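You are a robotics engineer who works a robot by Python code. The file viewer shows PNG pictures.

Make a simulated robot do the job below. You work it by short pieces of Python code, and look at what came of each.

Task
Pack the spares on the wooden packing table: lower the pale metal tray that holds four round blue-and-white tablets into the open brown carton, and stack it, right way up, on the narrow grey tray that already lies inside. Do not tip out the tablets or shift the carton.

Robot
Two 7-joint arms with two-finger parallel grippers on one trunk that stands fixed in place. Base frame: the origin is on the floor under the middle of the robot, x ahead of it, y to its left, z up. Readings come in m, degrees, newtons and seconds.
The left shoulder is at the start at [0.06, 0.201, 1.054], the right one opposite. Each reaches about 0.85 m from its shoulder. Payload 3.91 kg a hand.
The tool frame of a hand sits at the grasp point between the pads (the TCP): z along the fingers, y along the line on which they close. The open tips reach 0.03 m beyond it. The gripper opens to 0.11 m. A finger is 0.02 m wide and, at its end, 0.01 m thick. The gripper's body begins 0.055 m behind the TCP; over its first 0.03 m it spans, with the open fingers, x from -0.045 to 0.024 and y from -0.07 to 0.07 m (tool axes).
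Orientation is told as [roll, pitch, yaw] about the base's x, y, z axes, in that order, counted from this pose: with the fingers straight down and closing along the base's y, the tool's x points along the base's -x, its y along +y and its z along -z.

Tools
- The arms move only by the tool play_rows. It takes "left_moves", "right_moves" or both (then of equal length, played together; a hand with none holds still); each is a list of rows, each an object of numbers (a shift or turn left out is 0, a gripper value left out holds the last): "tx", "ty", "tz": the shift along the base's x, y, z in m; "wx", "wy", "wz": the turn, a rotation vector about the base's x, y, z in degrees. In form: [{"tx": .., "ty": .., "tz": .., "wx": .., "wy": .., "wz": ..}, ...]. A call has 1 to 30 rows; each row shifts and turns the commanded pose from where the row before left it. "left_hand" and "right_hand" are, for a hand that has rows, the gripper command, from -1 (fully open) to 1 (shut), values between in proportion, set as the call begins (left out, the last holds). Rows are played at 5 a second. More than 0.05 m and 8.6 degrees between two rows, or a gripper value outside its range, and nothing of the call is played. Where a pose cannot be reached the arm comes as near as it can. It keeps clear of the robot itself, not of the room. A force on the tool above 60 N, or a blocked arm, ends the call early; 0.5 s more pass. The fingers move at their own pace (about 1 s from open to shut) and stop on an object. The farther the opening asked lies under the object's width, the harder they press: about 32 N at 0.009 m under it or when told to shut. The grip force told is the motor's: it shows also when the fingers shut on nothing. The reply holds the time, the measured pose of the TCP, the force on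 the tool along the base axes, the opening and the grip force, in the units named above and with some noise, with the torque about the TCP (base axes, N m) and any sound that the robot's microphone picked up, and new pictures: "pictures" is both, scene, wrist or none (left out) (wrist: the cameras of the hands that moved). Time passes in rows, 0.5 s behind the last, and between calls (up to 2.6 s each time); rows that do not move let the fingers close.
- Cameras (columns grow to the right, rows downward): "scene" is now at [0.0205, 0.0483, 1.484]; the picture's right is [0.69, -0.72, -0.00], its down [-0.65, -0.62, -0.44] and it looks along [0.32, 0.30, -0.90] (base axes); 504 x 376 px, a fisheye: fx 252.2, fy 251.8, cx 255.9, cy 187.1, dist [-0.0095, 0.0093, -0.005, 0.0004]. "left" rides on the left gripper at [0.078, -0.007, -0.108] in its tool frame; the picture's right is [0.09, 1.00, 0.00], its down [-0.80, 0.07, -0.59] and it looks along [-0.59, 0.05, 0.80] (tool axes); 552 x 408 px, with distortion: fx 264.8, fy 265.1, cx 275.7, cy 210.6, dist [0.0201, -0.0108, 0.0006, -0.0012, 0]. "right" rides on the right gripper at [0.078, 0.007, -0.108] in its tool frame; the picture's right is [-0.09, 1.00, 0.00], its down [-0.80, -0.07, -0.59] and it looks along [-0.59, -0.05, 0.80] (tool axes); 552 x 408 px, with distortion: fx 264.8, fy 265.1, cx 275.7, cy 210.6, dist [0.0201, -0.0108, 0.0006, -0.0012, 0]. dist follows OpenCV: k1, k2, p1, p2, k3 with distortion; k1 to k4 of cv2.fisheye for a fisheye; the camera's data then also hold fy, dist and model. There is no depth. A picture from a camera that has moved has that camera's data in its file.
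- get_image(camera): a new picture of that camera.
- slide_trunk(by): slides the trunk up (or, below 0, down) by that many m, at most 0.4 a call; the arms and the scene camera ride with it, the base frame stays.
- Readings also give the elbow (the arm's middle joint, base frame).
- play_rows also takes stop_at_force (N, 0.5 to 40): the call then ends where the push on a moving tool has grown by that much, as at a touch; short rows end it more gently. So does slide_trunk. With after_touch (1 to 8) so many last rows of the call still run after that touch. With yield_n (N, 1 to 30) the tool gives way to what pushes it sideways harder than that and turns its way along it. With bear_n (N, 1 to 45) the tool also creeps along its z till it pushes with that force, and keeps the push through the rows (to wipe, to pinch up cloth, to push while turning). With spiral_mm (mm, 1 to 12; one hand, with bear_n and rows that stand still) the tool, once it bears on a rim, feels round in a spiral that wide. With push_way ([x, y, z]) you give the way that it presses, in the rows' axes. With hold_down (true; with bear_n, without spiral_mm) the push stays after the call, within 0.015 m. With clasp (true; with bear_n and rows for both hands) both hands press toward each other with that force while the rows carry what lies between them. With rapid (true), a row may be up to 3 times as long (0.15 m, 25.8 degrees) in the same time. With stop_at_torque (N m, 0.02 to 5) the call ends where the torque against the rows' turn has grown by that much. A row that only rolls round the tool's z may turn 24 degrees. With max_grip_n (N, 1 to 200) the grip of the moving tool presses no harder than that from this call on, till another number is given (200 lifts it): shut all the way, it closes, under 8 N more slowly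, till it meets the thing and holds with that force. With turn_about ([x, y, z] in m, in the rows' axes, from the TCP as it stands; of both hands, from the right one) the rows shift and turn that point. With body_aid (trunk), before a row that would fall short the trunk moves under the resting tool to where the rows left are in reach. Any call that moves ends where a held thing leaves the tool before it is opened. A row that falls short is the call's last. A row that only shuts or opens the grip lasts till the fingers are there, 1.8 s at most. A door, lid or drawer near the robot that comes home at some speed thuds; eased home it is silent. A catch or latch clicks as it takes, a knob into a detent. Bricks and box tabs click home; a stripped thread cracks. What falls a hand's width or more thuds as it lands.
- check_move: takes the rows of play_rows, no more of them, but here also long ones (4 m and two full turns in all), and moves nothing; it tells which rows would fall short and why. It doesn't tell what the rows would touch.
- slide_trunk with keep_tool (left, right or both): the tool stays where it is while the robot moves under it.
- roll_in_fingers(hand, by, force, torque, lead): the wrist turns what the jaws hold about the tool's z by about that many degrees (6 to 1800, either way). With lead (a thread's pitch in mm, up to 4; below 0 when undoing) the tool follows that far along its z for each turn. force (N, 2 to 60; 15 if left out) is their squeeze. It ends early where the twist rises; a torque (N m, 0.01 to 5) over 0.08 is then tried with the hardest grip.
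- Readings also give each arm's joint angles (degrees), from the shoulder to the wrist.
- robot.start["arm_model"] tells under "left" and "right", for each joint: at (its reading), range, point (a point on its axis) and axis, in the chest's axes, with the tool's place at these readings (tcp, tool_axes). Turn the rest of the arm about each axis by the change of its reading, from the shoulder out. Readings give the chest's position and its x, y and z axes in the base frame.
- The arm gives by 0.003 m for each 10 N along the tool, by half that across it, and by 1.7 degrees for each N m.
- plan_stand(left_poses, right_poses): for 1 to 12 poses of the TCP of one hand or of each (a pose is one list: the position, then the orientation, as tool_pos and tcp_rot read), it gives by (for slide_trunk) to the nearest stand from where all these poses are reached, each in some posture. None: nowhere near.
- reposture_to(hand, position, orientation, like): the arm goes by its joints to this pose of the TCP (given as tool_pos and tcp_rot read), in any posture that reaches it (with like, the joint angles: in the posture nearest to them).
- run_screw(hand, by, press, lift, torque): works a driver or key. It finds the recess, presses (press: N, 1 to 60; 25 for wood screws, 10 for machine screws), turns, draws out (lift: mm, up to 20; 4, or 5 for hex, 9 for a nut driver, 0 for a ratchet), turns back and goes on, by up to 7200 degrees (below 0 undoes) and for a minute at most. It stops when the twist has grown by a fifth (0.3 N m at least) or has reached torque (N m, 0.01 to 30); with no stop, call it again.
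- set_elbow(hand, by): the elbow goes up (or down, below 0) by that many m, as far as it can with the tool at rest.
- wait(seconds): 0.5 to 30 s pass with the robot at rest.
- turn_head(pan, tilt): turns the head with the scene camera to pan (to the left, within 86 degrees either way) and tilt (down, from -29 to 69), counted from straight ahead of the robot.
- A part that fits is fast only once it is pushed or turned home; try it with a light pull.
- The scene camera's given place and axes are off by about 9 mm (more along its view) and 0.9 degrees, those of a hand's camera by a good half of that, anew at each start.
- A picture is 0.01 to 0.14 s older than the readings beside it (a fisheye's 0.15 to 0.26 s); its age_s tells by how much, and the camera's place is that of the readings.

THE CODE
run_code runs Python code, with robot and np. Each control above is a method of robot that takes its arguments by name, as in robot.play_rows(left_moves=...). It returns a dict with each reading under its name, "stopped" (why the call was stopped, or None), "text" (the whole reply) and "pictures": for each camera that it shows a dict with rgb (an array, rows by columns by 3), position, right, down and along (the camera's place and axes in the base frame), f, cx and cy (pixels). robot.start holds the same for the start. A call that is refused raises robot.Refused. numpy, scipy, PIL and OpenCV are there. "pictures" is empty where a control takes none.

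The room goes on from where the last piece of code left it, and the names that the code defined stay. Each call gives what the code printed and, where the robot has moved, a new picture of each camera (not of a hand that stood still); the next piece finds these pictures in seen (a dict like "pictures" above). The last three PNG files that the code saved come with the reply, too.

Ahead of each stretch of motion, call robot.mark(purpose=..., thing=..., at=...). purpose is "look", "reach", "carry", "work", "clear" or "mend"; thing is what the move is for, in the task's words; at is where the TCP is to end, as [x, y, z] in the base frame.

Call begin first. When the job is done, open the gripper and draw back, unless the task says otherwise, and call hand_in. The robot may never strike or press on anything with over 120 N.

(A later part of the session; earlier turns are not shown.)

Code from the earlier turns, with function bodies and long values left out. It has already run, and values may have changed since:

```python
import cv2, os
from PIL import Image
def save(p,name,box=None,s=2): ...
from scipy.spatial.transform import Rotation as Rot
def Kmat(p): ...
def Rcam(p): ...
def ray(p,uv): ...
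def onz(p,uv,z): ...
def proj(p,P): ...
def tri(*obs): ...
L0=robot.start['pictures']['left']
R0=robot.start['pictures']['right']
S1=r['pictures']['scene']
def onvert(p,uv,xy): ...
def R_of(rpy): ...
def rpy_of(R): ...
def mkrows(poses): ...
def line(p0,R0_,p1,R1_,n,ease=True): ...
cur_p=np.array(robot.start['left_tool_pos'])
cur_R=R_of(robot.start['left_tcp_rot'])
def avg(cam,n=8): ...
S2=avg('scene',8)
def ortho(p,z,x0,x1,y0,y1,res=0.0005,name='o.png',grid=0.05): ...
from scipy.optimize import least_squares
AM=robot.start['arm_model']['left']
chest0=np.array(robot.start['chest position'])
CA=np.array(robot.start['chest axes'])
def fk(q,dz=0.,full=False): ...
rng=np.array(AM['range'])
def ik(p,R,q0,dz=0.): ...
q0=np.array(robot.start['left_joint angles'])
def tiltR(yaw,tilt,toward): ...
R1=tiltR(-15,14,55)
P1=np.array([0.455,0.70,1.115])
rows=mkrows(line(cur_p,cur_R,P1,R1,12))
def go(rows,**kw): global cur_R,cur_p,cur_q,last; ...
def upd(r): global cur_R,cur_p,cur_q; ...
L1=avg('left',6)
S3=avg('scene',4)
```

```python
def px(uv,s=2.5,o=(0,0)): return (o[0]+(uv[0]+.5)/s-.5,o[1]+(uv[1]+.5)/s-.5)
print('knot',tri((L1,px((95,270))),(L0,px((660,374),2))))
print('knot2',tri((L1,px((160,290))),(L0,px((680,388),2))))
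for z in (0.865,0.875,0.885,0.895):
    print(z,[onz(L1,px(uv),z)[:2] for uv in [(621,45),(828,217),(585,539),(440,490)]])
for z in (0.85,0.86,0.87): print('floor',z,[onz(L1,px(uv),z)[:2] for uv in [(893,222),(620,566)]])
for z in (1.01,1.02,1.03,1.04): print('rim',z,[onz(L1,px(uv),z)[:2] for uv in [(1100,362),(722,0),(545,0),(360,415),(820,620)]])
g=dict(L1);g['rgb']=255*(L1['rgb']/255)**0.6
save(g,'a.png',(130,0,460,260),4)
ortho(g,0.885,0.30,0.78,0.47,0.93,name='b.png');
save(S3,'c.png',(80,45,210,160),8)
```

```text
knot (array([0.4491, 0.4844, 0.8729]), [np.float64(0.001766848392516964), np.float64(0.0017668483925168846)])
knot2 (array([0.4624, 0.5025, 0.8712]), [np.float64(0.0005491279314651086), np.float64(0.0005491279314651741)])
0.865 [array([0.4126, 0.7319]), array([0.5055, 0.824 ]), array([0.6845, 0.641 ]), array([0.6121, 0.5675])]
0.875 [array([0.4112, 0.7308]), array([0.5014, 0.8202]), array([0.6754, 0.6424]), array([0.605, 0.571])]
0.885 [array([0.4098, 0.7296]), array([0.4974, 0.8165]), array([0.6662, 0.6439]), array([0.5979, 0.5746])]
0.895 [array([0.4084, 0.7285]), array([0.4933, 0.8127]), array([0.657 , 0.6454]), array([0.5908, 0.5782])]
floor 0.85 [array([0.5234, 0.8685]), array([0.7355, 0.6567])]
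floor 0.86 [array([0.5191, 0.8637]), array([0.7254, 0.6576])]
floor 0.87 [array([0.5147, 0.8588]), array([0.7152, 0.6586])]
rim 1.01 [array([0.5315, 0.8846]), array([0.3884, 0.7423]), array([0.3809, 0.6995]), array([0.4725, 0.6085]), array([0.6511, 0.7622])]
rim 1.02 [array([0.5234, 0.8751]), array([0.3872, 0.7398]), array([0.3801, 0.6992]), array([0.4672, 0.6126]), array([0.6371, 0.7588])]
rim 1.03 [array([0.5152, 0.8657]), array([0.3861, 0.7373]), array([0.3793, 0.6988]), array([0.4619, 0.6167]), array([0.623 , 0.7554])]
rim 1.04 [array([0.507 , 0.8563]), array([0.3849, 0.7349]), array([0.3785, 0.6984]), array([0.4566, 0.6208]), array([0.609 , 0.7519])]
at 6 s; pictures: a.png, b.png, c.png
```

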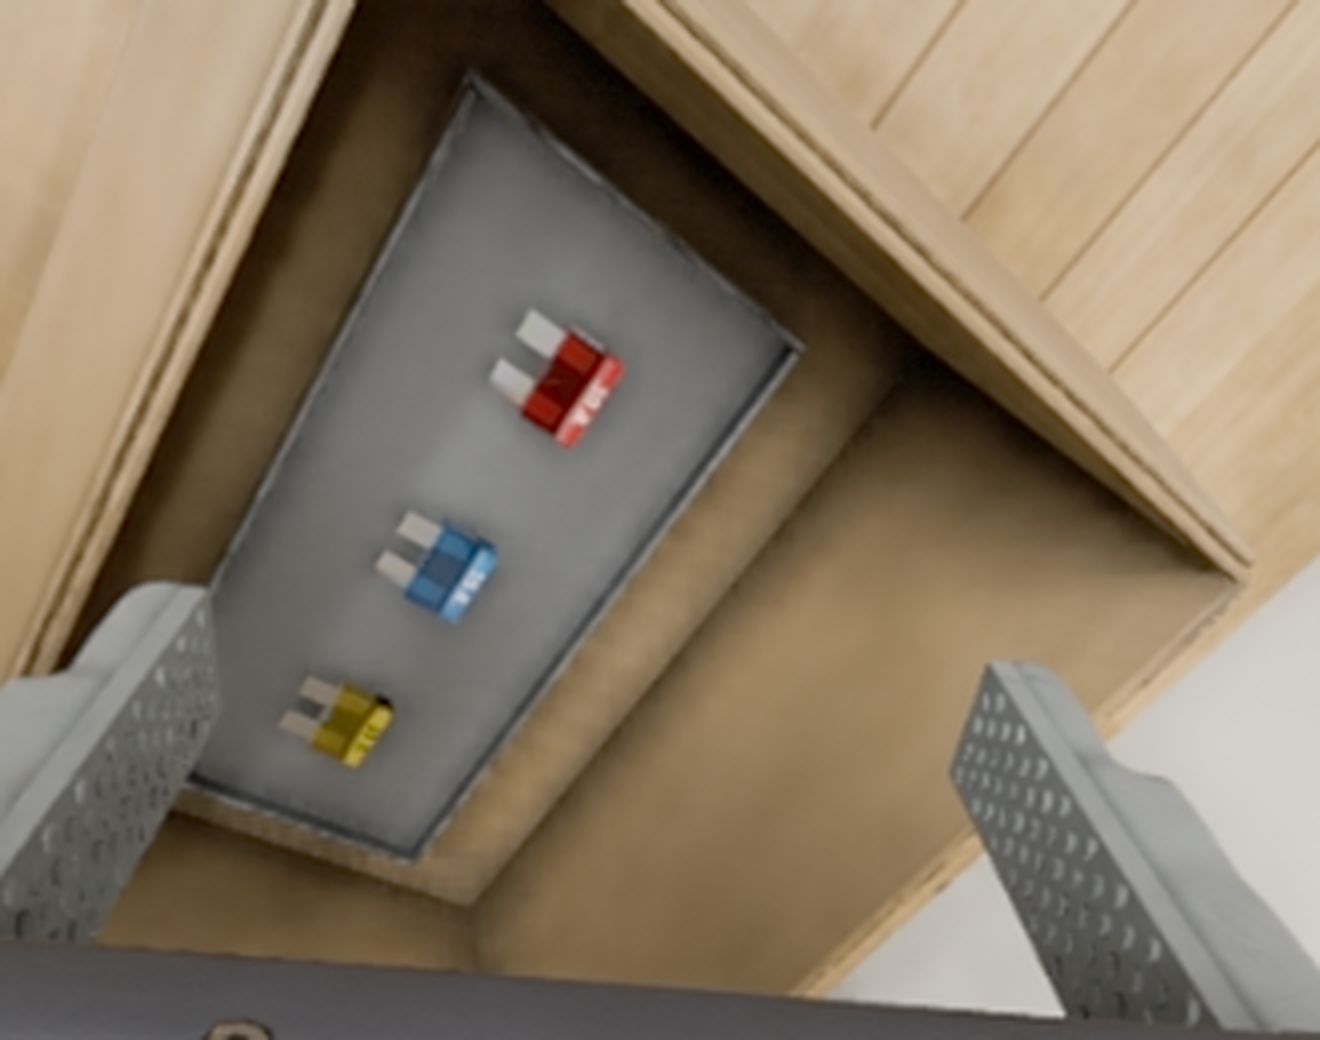

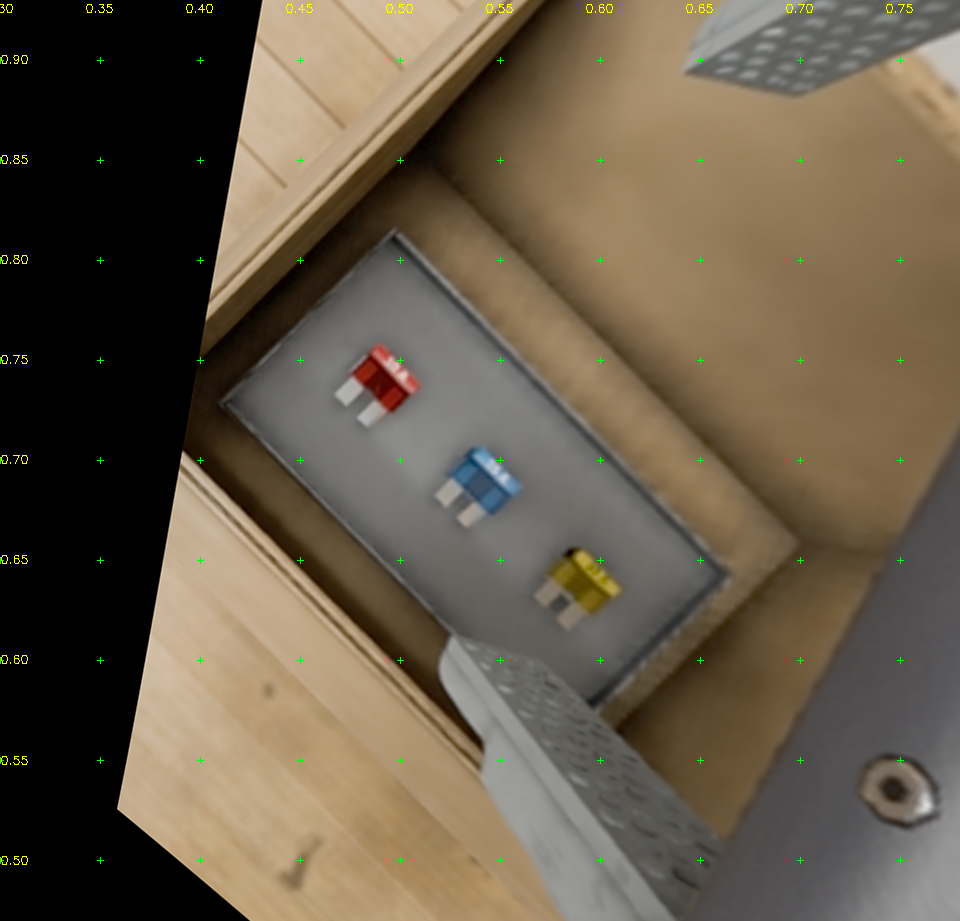

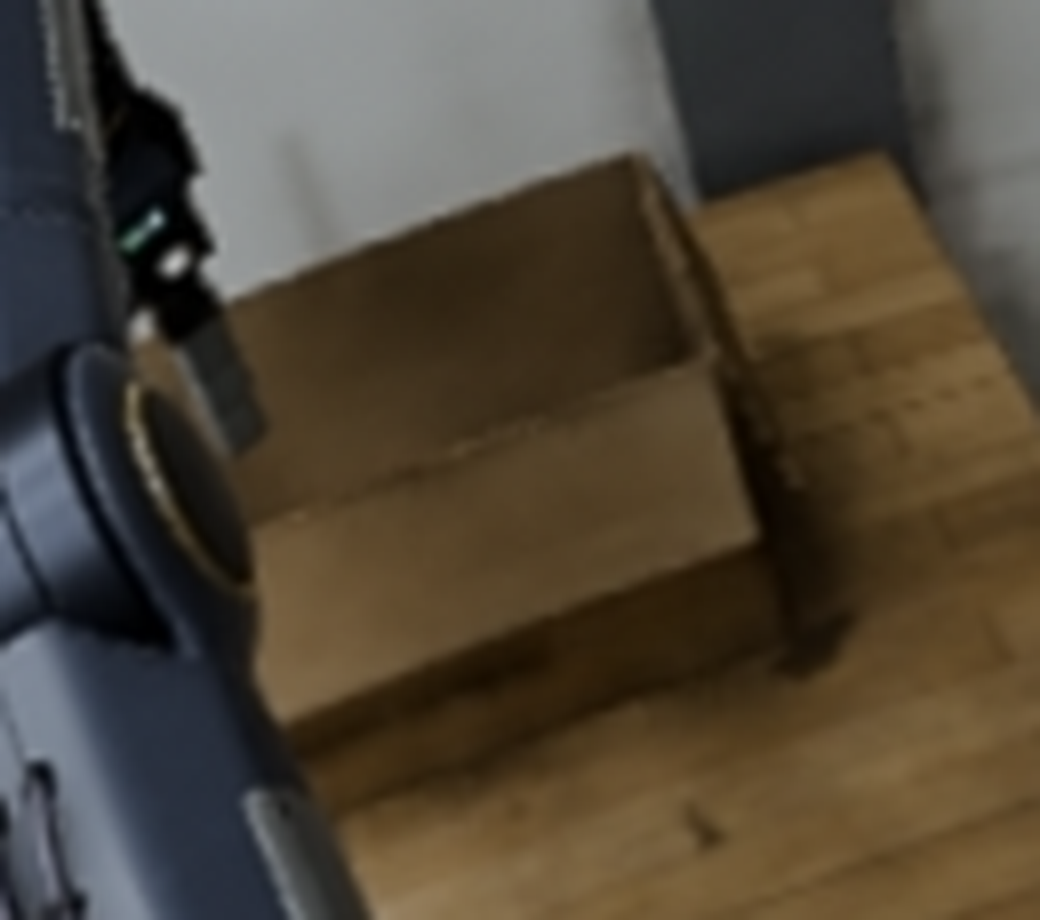

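```python
def tool_ray(p,uv,tp,tR):
    o,d=ray(p,uv);return tR.T@(o-tp),tR.T@d
T1=(cur_p.copy(),cur_R.copy())
def onplane_tool(uv,ax,val):
    o,d=tool_ray(L1,px(uv),*T1);return o+d*(val-o[ax])/d[ax]
print('cam in tool',tool_ray(L1,(0,0),*T1)[0])
for n,uv in dict(bodyL=(215,582),bodyR=(1190,652),carL=(165,566),carR=(1205,652)).items(): print(n,onplane_tool(uv,2,-0.055))
for n,uv in dict(bodyL2=(88,722),bodyR2=(1303,802),blueL=(100,755),blueR=(1290,825),blueL3=(0,870),blueR3=(1380,905)).items(): print(n,onplane_tool(uv,0,0.024))
for n,uv in dict(tipR1=(945,416),tipR2=(920,482)).items(): print(n,onplane_tool(uv,1,0.055),onplane_tool(uv,2,0.03))
for n,uv in dict(tipL1=(455,370),tipL2=(462,440)).items(): print(n,onplane_tool(uv,1,-0.055),onplane_tool(uv,2,0.03))
def drawbox(im,p,tp,tR,lo,hi,box,s,col):
    import itertools
    C=np.array(list(itertools.product(*zip(lo,hi))));W=C@tR.T+tp
    uv=(proj(p,W)+.5-np.array(box[:2]))*s
    for i in range(8):
        for j in range(i):
            if bin(i^j).count('1')==1: cv2.line(im,tuple(uv[i].astype(int)),tuple(uv[j].astype(int)),col,1,cv2.LINE_AA)
def crop(p,box,s,gam=0.55):
    a=(255*(np.asarray(p['rgb'])/255.)**gam).astype(np.uint8)
    im=Image.fromarray(a).crop(box);return np.array(im.resize((int(im.width*s),int(im.height*s)),Image.LANCZOS))
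st=robot.start
for nm,p,h,box in (('a.png',S2,'right',(255,0,375,155)),('b.png',S2,'left',(80,30,190,160)),('c.png',S1,'left',(265,110,365,245))):
    im=crop(p,box,8);tp=np.array(st[h+'_tool_pos']);tR=R_of(st[h+'_tcp_rot'])
    drawbox(im,p,tp,tR,(-.045,-.07,-.085),(.024,.07,-.055),box,8,(255,0,0))
    drawbox(im,p,tp,tR,(-.01,.055,-.055),(.01,.065,.03),box,8,(0,255,0));drawbox(im,p,tp,tR,(-.01,-.065,-.055),(.01,-.055,.03),box,8,(0,255,0))
    Image.fromarray(im).save(nm)
```

```text
cam in tool [ 0.0773 -0.0076 -0.1069]
bodyL [ 0.0281 -0.052  -0.055 ]
bodyR [ 0.0268  0.0534 -0.055 ]
carL [ 0.0299 -0.0562 -0.055 ]
carR [ 0.027   0.0551 -0.055 ]
bodyL2 [ 0.024  -0.056  -0.0694]
bodyR2 [ 0.024   0.0558 -0.0713]
blueL [ 0.024  -0.0529 -0.0725]
blueR [ 0.024   0.0526 -0.0738]
blueL3 [ 0.024  -0.0533 -0.0823]
blueR3 [ 0.024   0.0554 -0.0808]
tipR1 [0.0151 0.055  0.0262] [0.0133 0.0568 0.03  ]
tipR2 [-0.0029  0.055   0.0271] [-0.0046  0.0563  0.03  ]
tipL1 [ 0.0122 -0.055   0.0356] [ 0.0148 -0.0531  0.03  ]
tipL2 [-0.0049 -0.055   0.034 ] [-0.0026 -0.0536  0.03  ]
at 6 s; pictures: a.png, b.png, c.png
```

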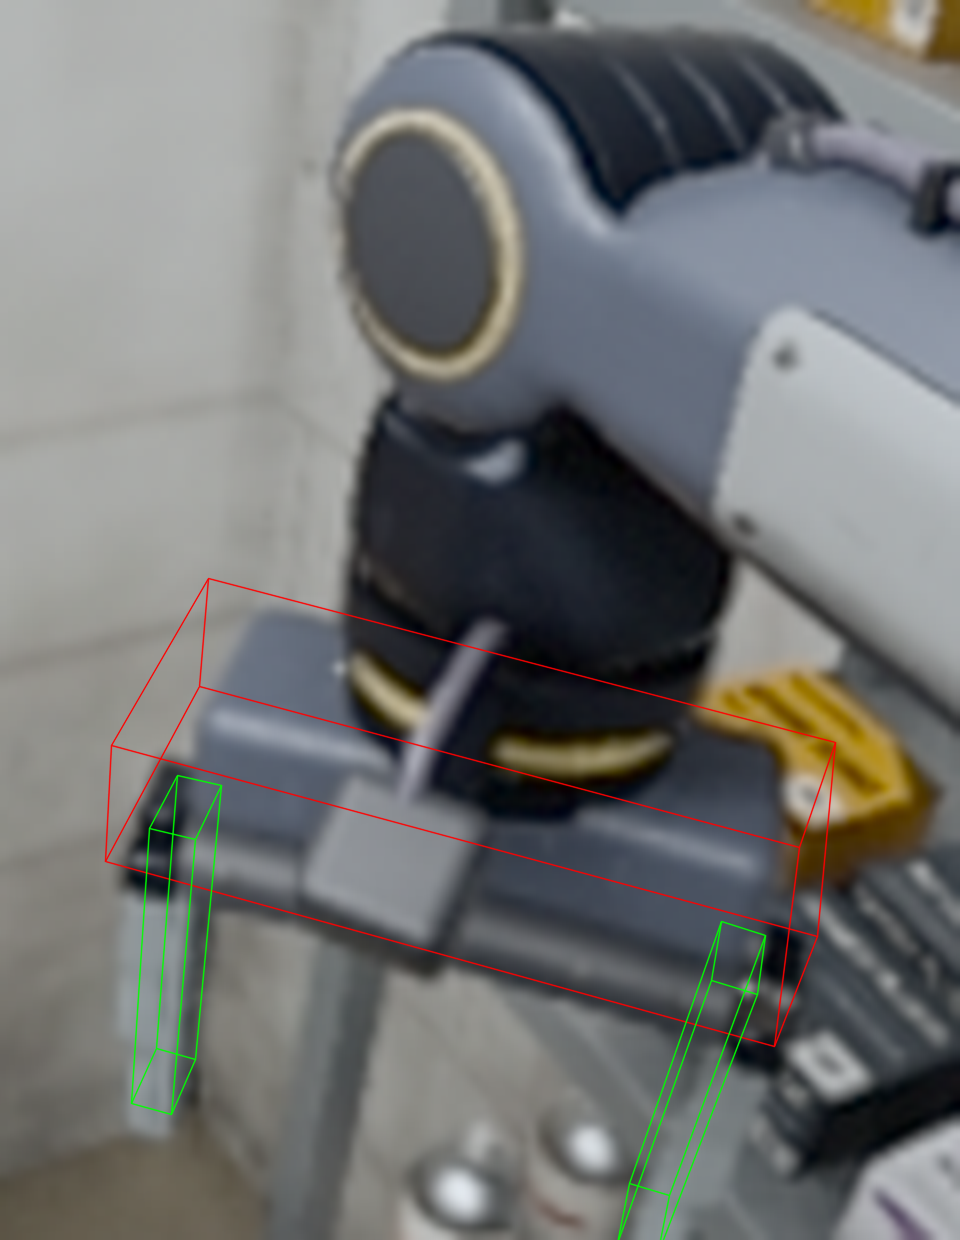

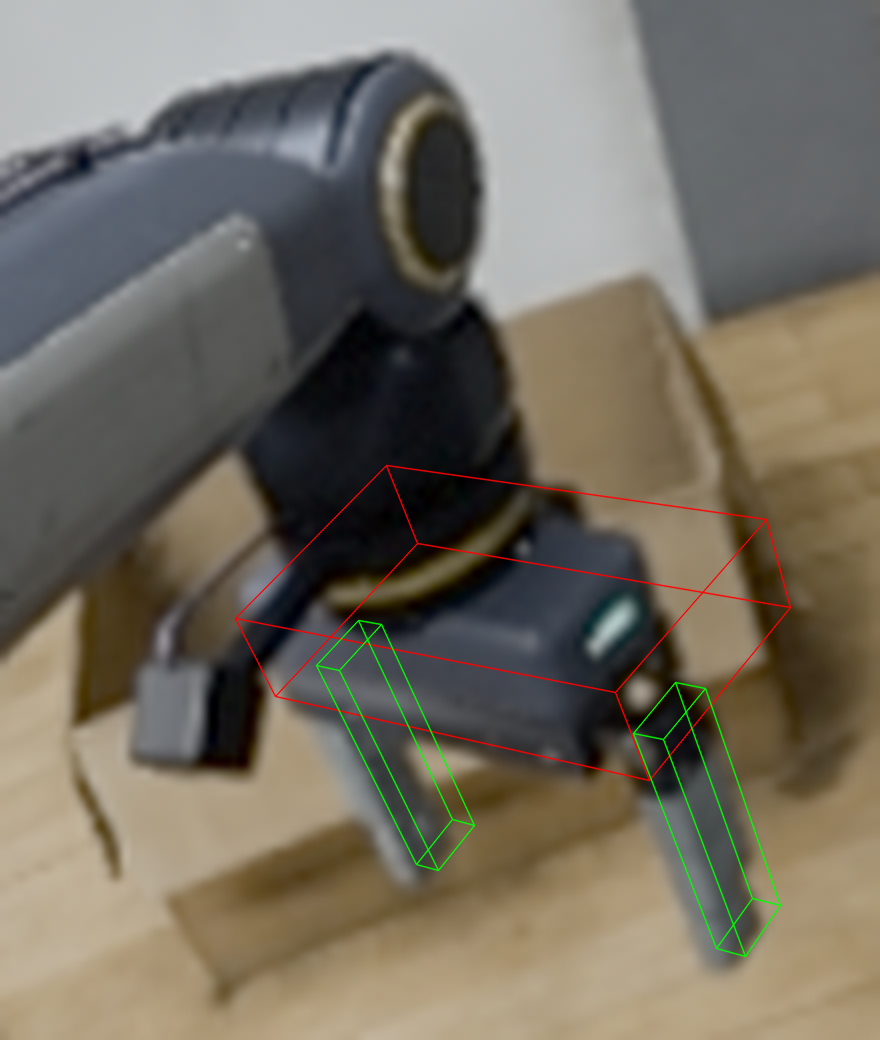

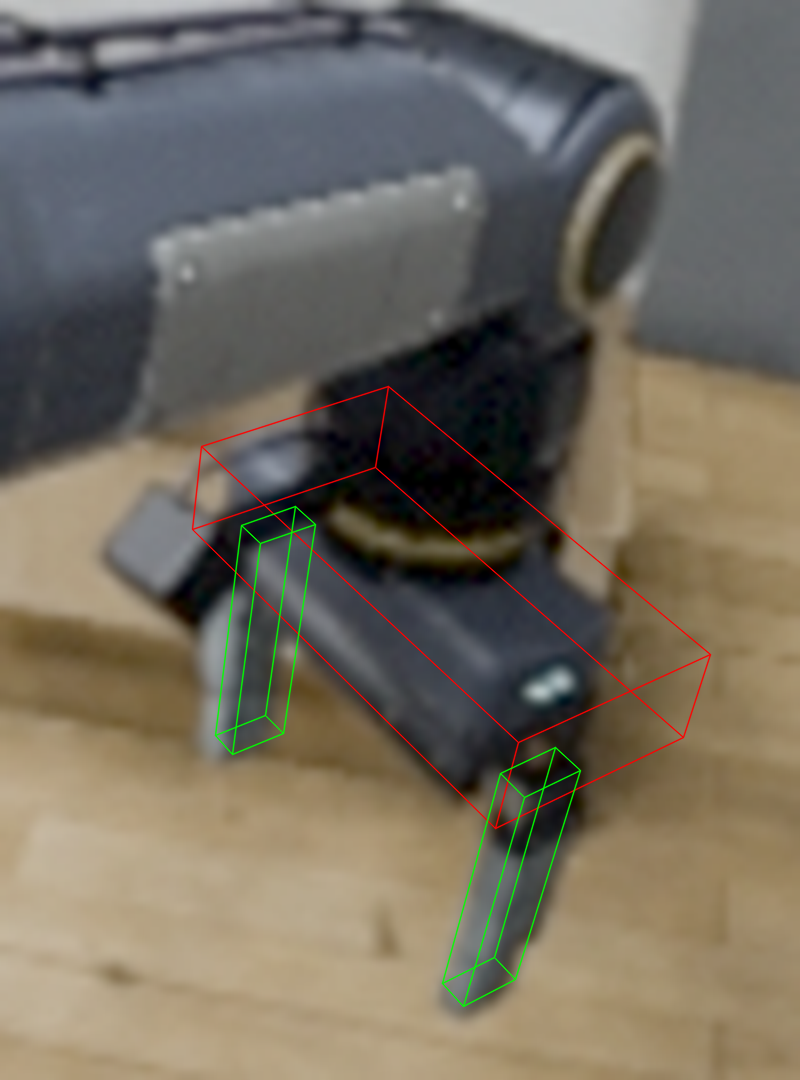

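```python
from scipy.optimize import minimize
U=np.array([1,-1,0])/np.sqrt(2);V=np.array([1,1,0])/np.sqrt(2);Z=np.array([0,0,1.])
Cc=np.array([0.542,0.685,0])
def minq7(p,R,qs,dz,sgn):
    def c(q):
        a,b=fk(q,dz);return np.r_[(a-p)*100,Rot.from_matrix(b@R.T).as_rotvec()*20]
    bnds=[(a+1,b-1) for a,b in rng[:6]]+[(-260,260)]
    s=minimize(lambda q:sgn*q[6]*0.05,qs,constraints=dict(type='eq',fun=c),bounds=bnds,method='SLSQP',options=dict(maxiter=150))
    return s.x,np.abs(c(s.x)).max()
for sgn in (1,-1):
  for th in (14,17,20,23):
    R=tiltR(225,th,45)
    for dz in (0.09,):
      for zt in (0.90,0.97,1.06):
        tip=Cc+sgn*0.078*U+zt*Z;p=tip-R[:,2]*0.023
        q,e=minq7(p,R,np.array([40,60,sgn*60,30,-sgn*60,70,sgn*175.]),dz,sgn)
        print(sgn,th,dz,zt,q.round(0),round(e,3),fk(q,dz,True)[2][3])
```

```text
1 14 0.09 0.9 [  24.   83. -106.   26.   90.   74.  173.] 0.0 [0.3652 0.3461 1.1354]
1 14 0.09 0.97 [  23.   77. -109.   25.   90.   80.  174.] 0.0 [0.3633 0.3482 1.1697]
1 14 0.09 1.06 [  27.   68. -111.   11.   90.   88.  181.] 0.0 [0.3384 0.3796 1.2149]
1 17 0.09 0.9 [  21.   84. -104.   34.   90.   70.  169.] 0.0 [0.374  0.3259 1.1378]
1 17 0.09 0.97 [  19.   79. -108.   33.   90.   77.  169.] 0.0 [0.3727 0.3266 1.1705]
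1 17 0.09 1.06 [  21.   70. -113.   25.   90.   85.  174.] 0.0 [0.3577 0.3458 1.213 ]
1 20 0.09 0.9 [  18.   84. -102.   40.   90.   66.  165.] 0.0 [0.3801 0.3094 1.1414]
1 20 0.09 0.97 [  16.   79. -107.   40.   90.   73.  166.] 0.0 [0.379  0.3089 1.1725]
1 20 0.09 1.06 [  17.   72. -113.   33.   90.   82.  170.] 0.0 [0.3677 0.3236 1.2122]
1 23 0.09 0.9 [  15.   84. -100.   45.   90.   61.  162.] 0.0 [0.3844 0.2956 1.1464]
1 23 0.09 0.97 [  13.   80. -105.   45.   90.   69.  163.] 0.0 [0.3834 0.2937 1.1758]
1 23 0.09 1.06 [  13.   73. -113.   40.   90.   78.  166.] 0.0 [0.3742 0.3052 1.2125]
-1 14 0.09 0.9 [  64.   74.   79.   26.  -90.   74. -173.] 0.0 [0.2038 0.5073 1.1352]
-1 14 0.09 0.97 [  62.   68.   81.   25.  -90.   80. -174.] 0.0 [0.2058 0.5055 1.1695]
-1 14 0.09 1.06 [  53.   61.   81.   11.  -90.   88. -181.] 0.0 [0.2377 0.4804 1.2148]
-1 17 0.09 0.9 [  67.   73.   78.   34.  -90.   70. -169.] 0.0 [0.1834 0.5162 1.1376]
-1 17 0.09 0.97 [  66.   67.   81.   33.  -90.   77. -170.] 0.0 [0.1842 0.5149 1.1704]
-1 17 0.09 1.06 [  61.   61.   84.   24.  -90.   85. -174.] 0.0 [0.2036 0.4999 1.2128]
-1 20 0.09 0.9 [  70.   72.   76.   40.  -90.   66. -165.] 0.0 [0.1669 0.5223 1.1412]
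-1 20 0.09 0.97 [  70.   66.   81.   40.  -90.   73. -166.] 0.0 [0.1665 0.5212 1.1723]
-1 20 0.09 1.06 [  65.   60.   85.   33.  -90.   82. -170.] 0.0 [0.1812 0.5099 1.212 ]
-1 23 0.09 0.9 [  73.   71.   75.   45.  -90.   61. -162.] 0.0 [0.153  0.5266 1.1461]
-1 23 0.09 0.97 [  73.   66.   80.   45.  -90.   69. -163.] 0.0 [0.1512 0.5256 1.1755]
-1 23 0.09 1.06 [  69.   60.   86.   39.  -90.   78. -167.] 0.0 [0.1628 0.5165 1.2123]
at 6 s; pictures: none, as the robot has not moved
```

```python
tray_yaw=67.5; rimc=np.array([0.168,0.752,0])
def test(sgn,th,skew=0,dz=-0.09):
    Rp=tiltR(225,th,45)
    turn=(135-tray_yaw) if sgn>0 else (-45-tray_yaw)
    Rk=Rot.from_euler('z',-turn,degrees=True).as_matrix()@Rp
    Rp=Rot.from_euler('z',-sgn*skew,degrees=True).as_matrix()@Rp
    P=[(cur_p,cur_R)]
    for zt in (1.0,0.875,1.06): P.append((rimc+(zt+dz)*Z-Rk[:,2]*0.027,Rk))
    for zt in (1.06,1.0,0.95,0.893): P.append((Cc+sgn*0.078*U+(zt+dz)*Z-Rp[:,2]*0.027,Rp))
    return robot.check_move(left_moves=mkrows(P))['text']
for sgn in (-1,1):
    for th,sk in ((16,0),(18,0),(20,0),(22,0),(20,3),(20,6),(20,10)):
        print(sgn,th,sk,test(sgn,th,sk))
```

```text
-1 16 0 left hand would fall short: row 4 (row 4: joint 7 at its end (1 is at the shoulder); short by 0.006 m and 2.0 degrees; another posture of the arm reaches the last pose; with body_aid the robot looks for a place from which the rows are in reach)
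-1 18 0 every row is in reach
-1 20 0 every row is in reach
-1 22 0 every row is in reach
-1 20 3 every row is in reach
-1 20 6 every row is in reach
-1 20 10 every row is in reach
1 16 0 left hand would fall short: row 4 (row 4: joint 7 at its end (1 is at the shoulder); short by 0.005 m and 1.0 degrees; another posture of the arm reaches the last pose; with body_aid the robot looks for a place from which the rows are in reach)
1 18 0 every row is in reach
1 20 0 every row is in reach
1 22 0 every row is in reach
1 20 3 every row is in reach
1 20 6 every row is in reach
1 20 10 every row is in reach
at 6 s; pictures: scene
```

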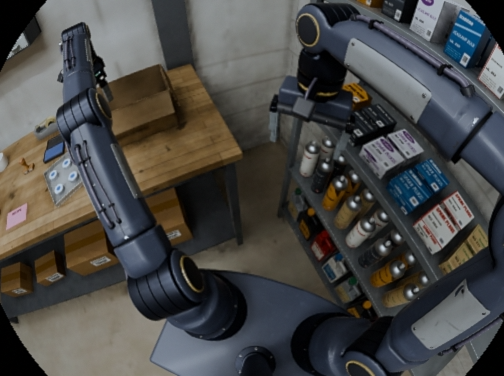

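```python
for dz in (0,-0.05):
    for th,sk in ((18,0),(19,0),(20,0),(22,0),(20,3)):
        print(dz,th,sk,test(-1,th,sk,dz))
Image.fromarray(crop(S3,(240,0,504,376),3.5,0.7)).save('a.png')
Image.fromarray(crop(S1,(340,60,504,376),4,0.7)).save('b.png')
Image.fromarray(crop(R0,(0,0,552,408),2.2,0.7)).save('c.png')
```

```text
0 18 0 left hand would fall short: row 4, 5 (row 4: joint 7 at its end (1 is at the shoulder); short by 0.021 m and 7.0 degrees; another posture of the arm reaches the last pose; with body_aid the robot looks for a place from which the rows are in reach)
0 19 0 left hand would fall short: row 4, 5 (row 4: joint 7 at its end (1 is at the shoulder); short by 0.019 m and 7.0 degrees; another posture of the arm reaches the last pose; with body_aid the robot looks for a place from which the rows are in reach)
0 20 0 left hand would fall short: row 4, 5 (row 4: joint 7 at its end (1 is at the shoulder); short by 0.014 m and 5.0 degrees; another posture of the arm reaches the last pose; with body_aid the robot looks for a place from which the rows are in reach)
0 22 0 left hand would fall short: row 4 (row 4: joint 7 at its end (1 is at the shoulder); short by 0.007 m and 2.0 degrees; another posture of the arm reaches the last pose; with body_aid the robot looks for a place from which the rows are in reach)
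0 20 3 left hand would fall short: row 4 (row 4: joint 7 at its end (1 is at the shoulder); short by 0.011 m and 4.0 degrees; another posture of the arm reaches the last pose; with body_aid the robot looks for a place from which the rows are in reach)
-0.05 18 0 left hand would fall short: row 4 (row 4: joint 7 at its end (1 is at the shoulder); short by 0.006 m and 2.0 degrees; another posture of the arm reaches the last pose; with body_aid the robot looks for a place from which the rows are in reach)
-0.05 19 0 left hand would fall short: row 4 (row 4: joint 7 at its end (1 is at the shoulder); short by 0.005 m and 2.0 degrees; another posture of the arm reaches the last pose; with body_aid the robot looks for a place from which the rows are in reach)
-0.05 20 0 every row is in reach
-0.05 22 0 every row is in reach
-0.05 20 3 every row is in reach
at 6 s; pictures: scene, a.png, b.png, c.png
```

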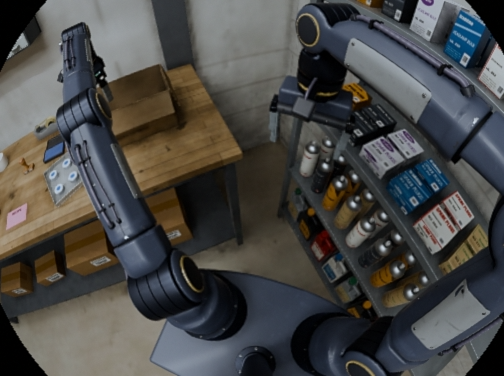

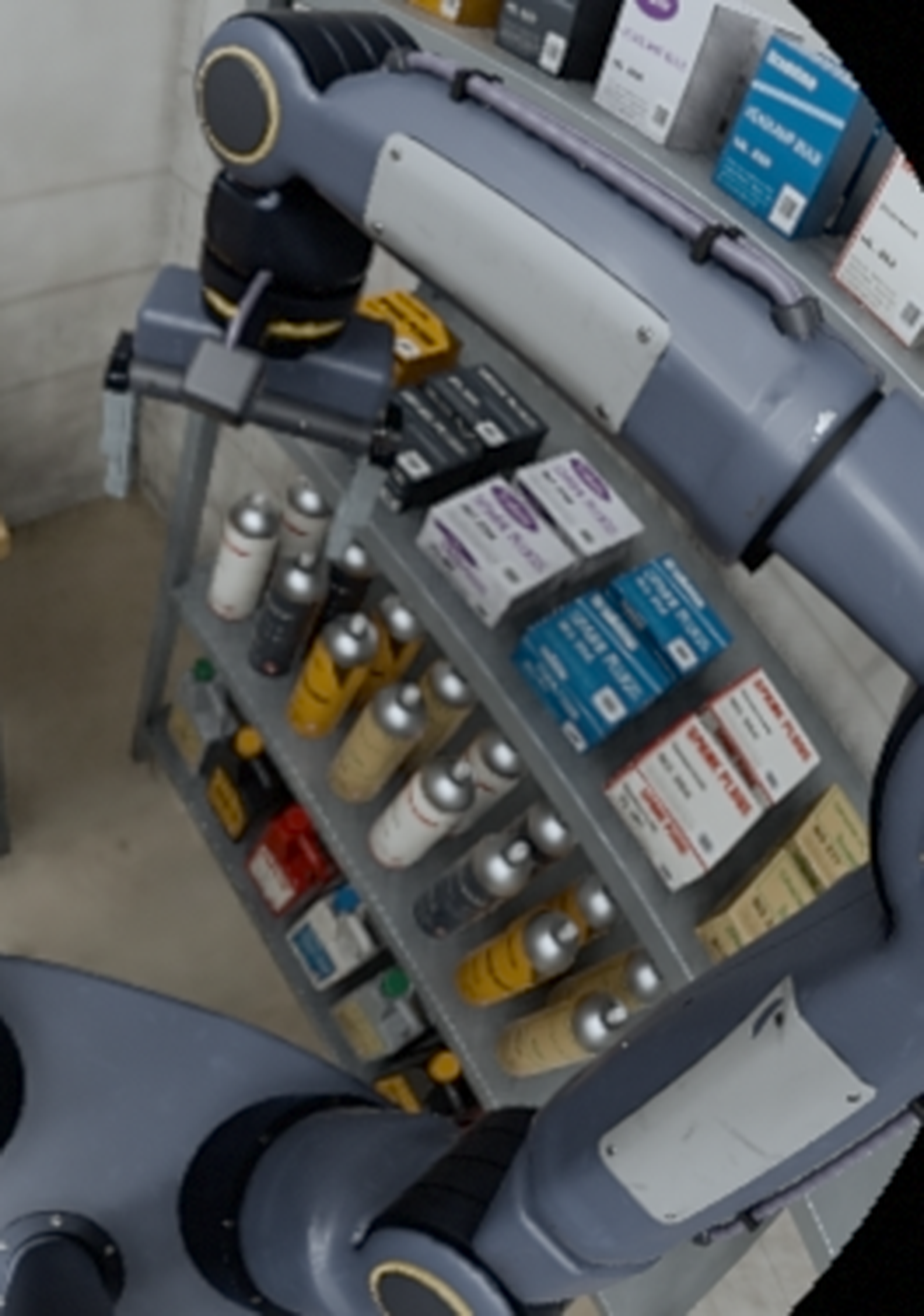

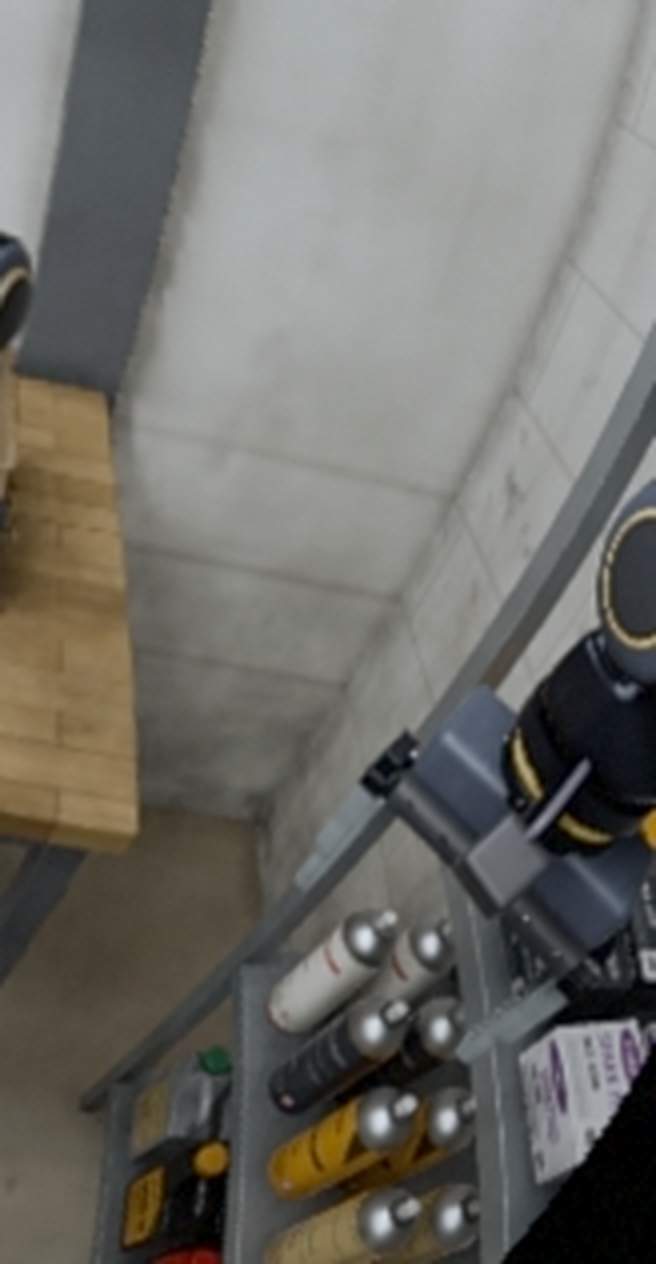

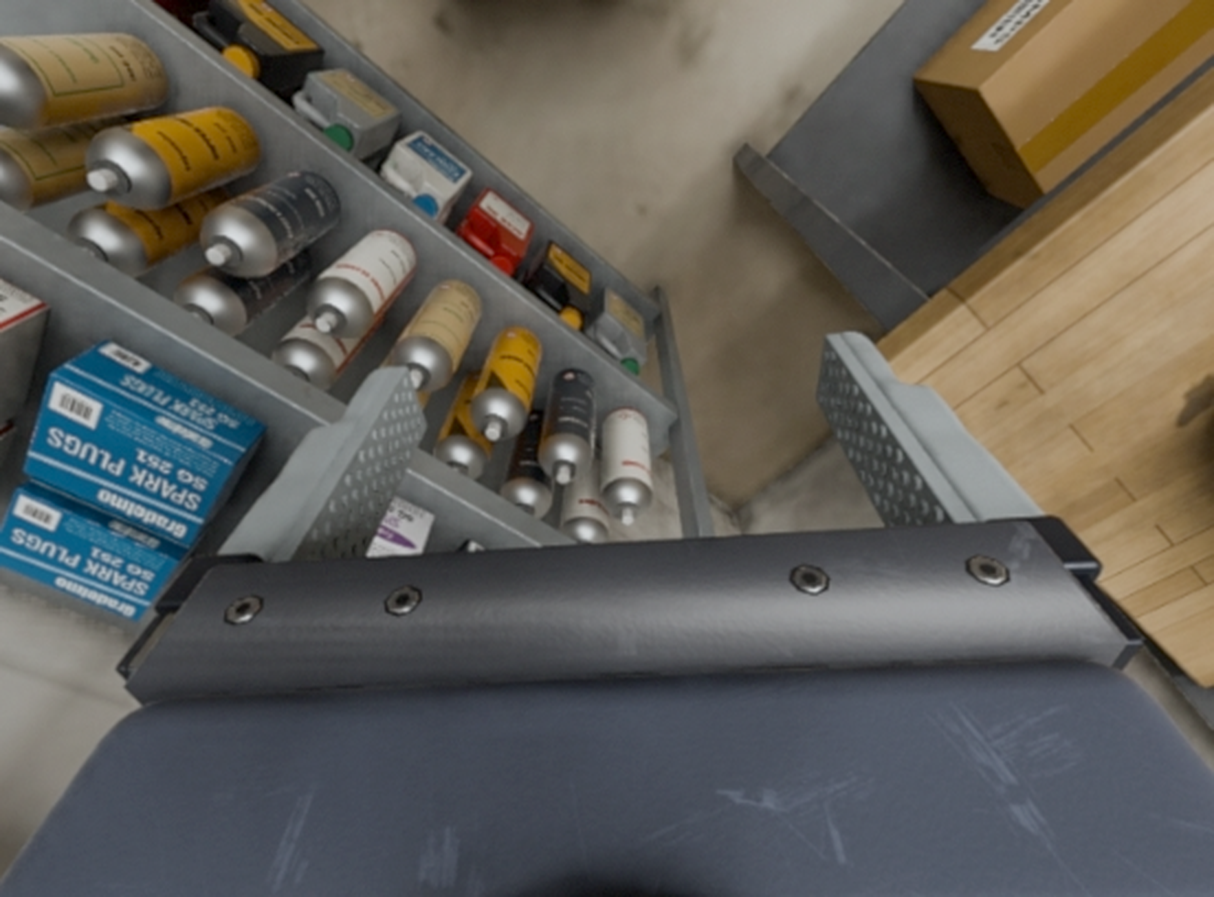

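```python
print('shelf u',onz(S3,(280,216),0)@U)
def bez(ctrl,R0_,R1_,n,rs=None):
    from math import comb
    ctrl=[np.array(c,float) for c in ctrl];m=len(ctrl)-1
    t=np.linspace(0,1,400);B=sum(comb(m,i)*(t**i*(1-t)**(m-i))[:,None]*ctrl[i] for i in range(m+1))
    L=np.r_[0,np.cumsum(np.linalg.norm(np.diff(B,axis=0),axis=1))];L/=L[-1]
    s=0.5-0.5*np.cos(np.pi*np.linspace(0,1,n+1));w=Rot.from_matrix(R1_@R0_.T).as_rotvec()
    return [(np.array([np.interp(a,L,B[:,k]) for k in range(3)]),Rot.from_rotvec(w*(a if rs is None else rs(a))).as_matrix()@R0_) for a in s]
TH=19
Rk=tiltR(-22.5,TH,157.5)
P2=np.array([0.168,0.750,0.965])-Rk[:,2]*0.03
path=bez([cur_p,[0.30,0.72,1.13],[0.18,0.745,1.12],P2],cur_R,Rk,14)
print(np.array([p for p,_ in path]))
rows=mkrows(path);t=robot.check_move(left_moves=rows)['text'];print(t)
if t.startswith('every'):
    robot.mark(purpose="reach",thing="pale metal tray with four tablets",at=P2.tolist())
    go(rows,left_hand=0.4)
    L2=avg('left',6);S4=avg('scene',4);T2=(cur_p.copy(),cur_R.copy())
    save(L2,'a.png',None,2.5)
```

```text
shelf u 0.45311777681768617
[[0.4555 0.6993 1.1184]
 [0.4511 0.6999 1.1187]
 [0.4382 0.7016 1.1196]
 [0.4174 0.7045 1.1208]
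 [0.3898 0.7086 1.1218]
 [0.3567 0.7136 1.1219]
 [0.3199 0.7196 1.1198]
 [0.2816 0.7261 1.114 ]
 [0.2448 0.7327 1.1022]
 [0.2137 0.7386 1.0827]
 [0.1928 0.7428 1.0571]
 [0.1822 0.745  1.0314]
 [0.1783 0.7459 1.0108]
 [0.1772 0.7462 0.9978]
 [0.177  0.7463 0.9934]]
every row is in reach
clock: 9.3
left_tool_pos: [0.1753, 0.7451, 0.9923]
left_tcp_rot: [0.4, 18.8, -22.4]
left_wrist_force: [0.1, 0.0, -0.2]
left_torque: [0.0, 0.01, 0.0]
left_finger_gap: 0.0327
left_finger_force: 0.1
left_joint angles: [59.1, 28.9, -16.1, 60.8, -18.0, 71.1, -88.4]
left_elbow: [0.1426, 0.4354, 1.2849]
left joints allow a turn about the tool's z of: [90.0, -290.0]
trunk travel left (down, up): [-0.498, 0.092]
chest position: [0.0019, 0.0017, 1.0541]
chest axes: [[1.0, 0.0, -0.0012], [0.0, 1.0, -0.0018], [0.0012, 0.0018, 1.0]]
head pan, tilt: [20.0, 58.0]
at 9 s; pictures: scene, left, a.png
```

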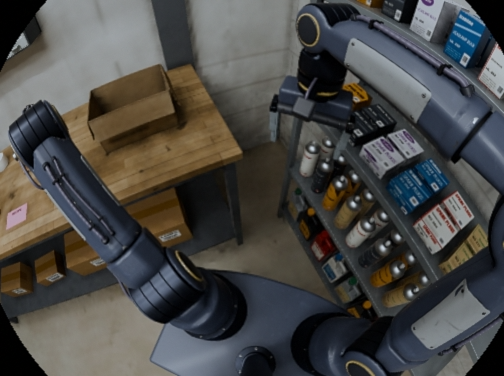

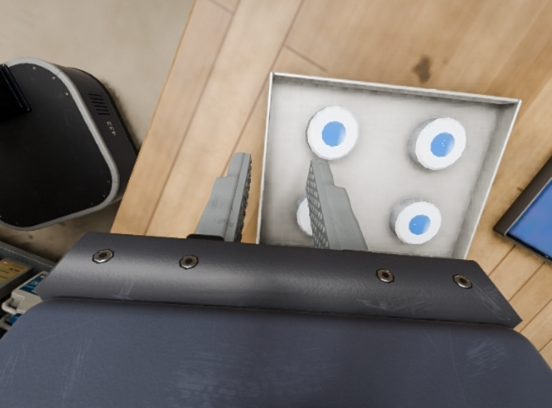

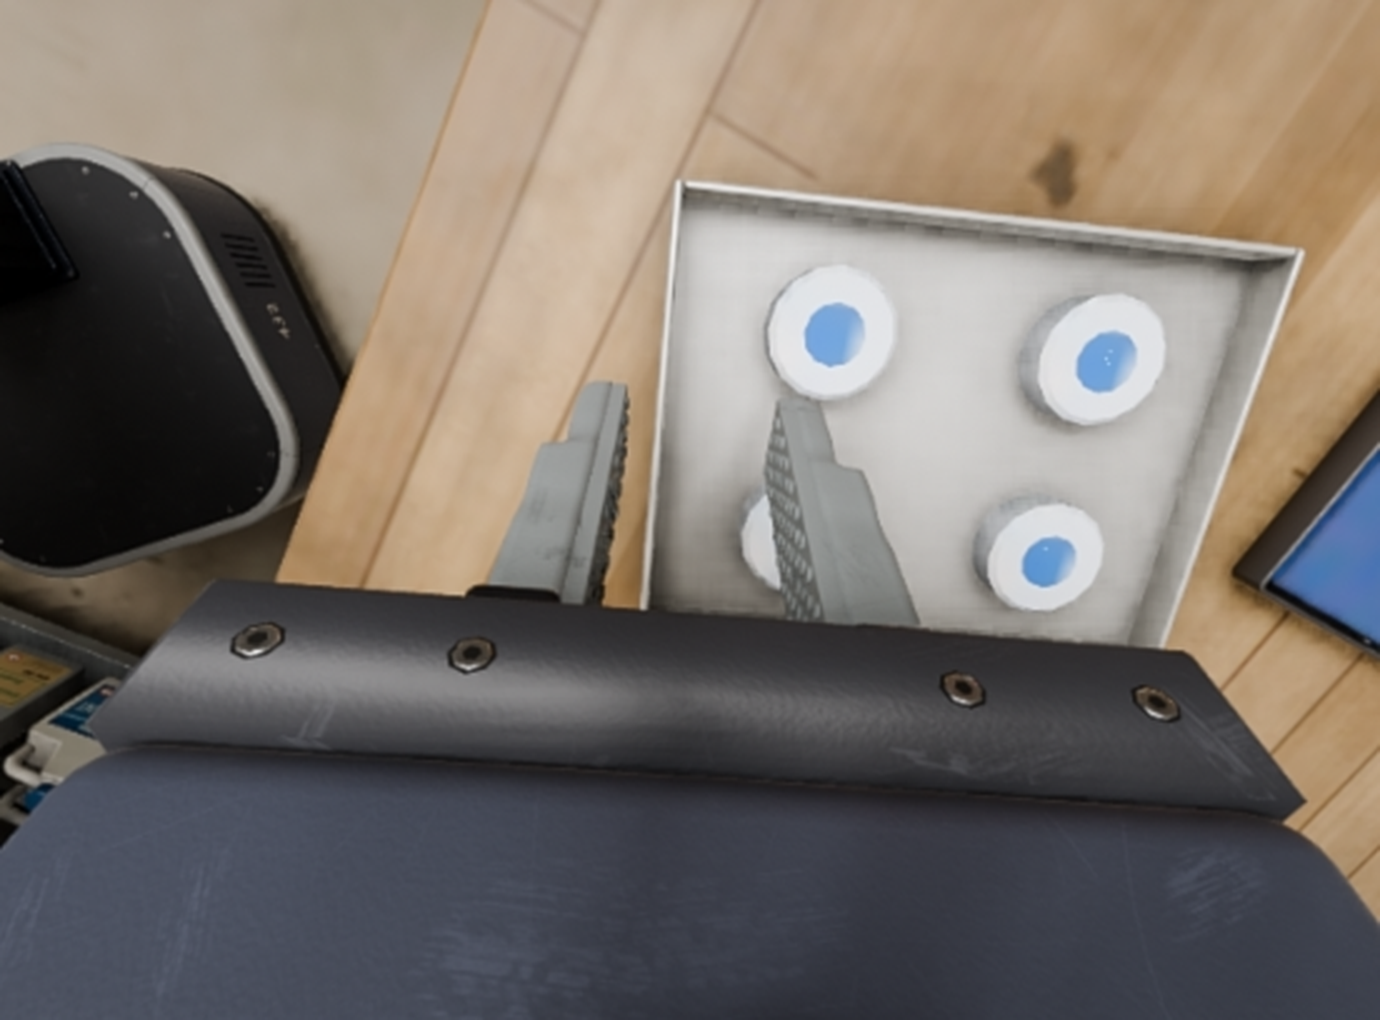

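```python
Image.fromarray(crop(L2,(190,60,390,255),6,1.3)).save('a.png')
Image.fromarray(crop(L2,(390,45,552,270),5,1.3)).save('b.png')
Image.fromarray(crop(S4,(70,50,250,215),7,0.7)).save('c.png')
for z in (0.875,0.885,0.895):
    P=[onz(L2,px(uv),z) for uv in [(677,180),(1304,250),(643,605),(1166,645),(833,334),(1106,361),(1049,560)]]
    print(z,np.array(P)[:,:2].round(4).tolist(),np.linalg.norm(P[0]-P[1]),np.degrees(np.arctan2(*(P[1]-P[0])[[1,0]])),np.degrees(np.arctan2(*(P[2]-P[0])[[1,0]])))
```

```text
0.875 [[0.0985, 0.7708], [0.186, 0.9742], [0.2403, 0.7098], [0.3281, 0.9126], [0.1621, 0.8087], [0.2024, 0.9021], [0.2738, 0.8707]] 0.22140504936781785 66.73526275032901 -23.297672643621826
0.885 [[0.1001, 0.7701], [0.184, 0.9652], [0.2361, 0.7116], [0.3204, 0.9061], [0.1611, 0.8064], [0.1997, 0.8961], [0.2683, 0.8659]] 0.2123754796546115 66.73526275032901 -23.297672643621883
0.895 [[0.1017, 0.7694], [0.182, 0.9562], [0.2319, 0.7134], [0.3126, 0.8997], [0.1601, 0.8042], [0.1971, 0.89], [0.2627, 0.8612]] 0.20334590994140528 66.73526275032901 -23.297672643621862
at 9 s; pictures: a.png, b.png, c.png
```

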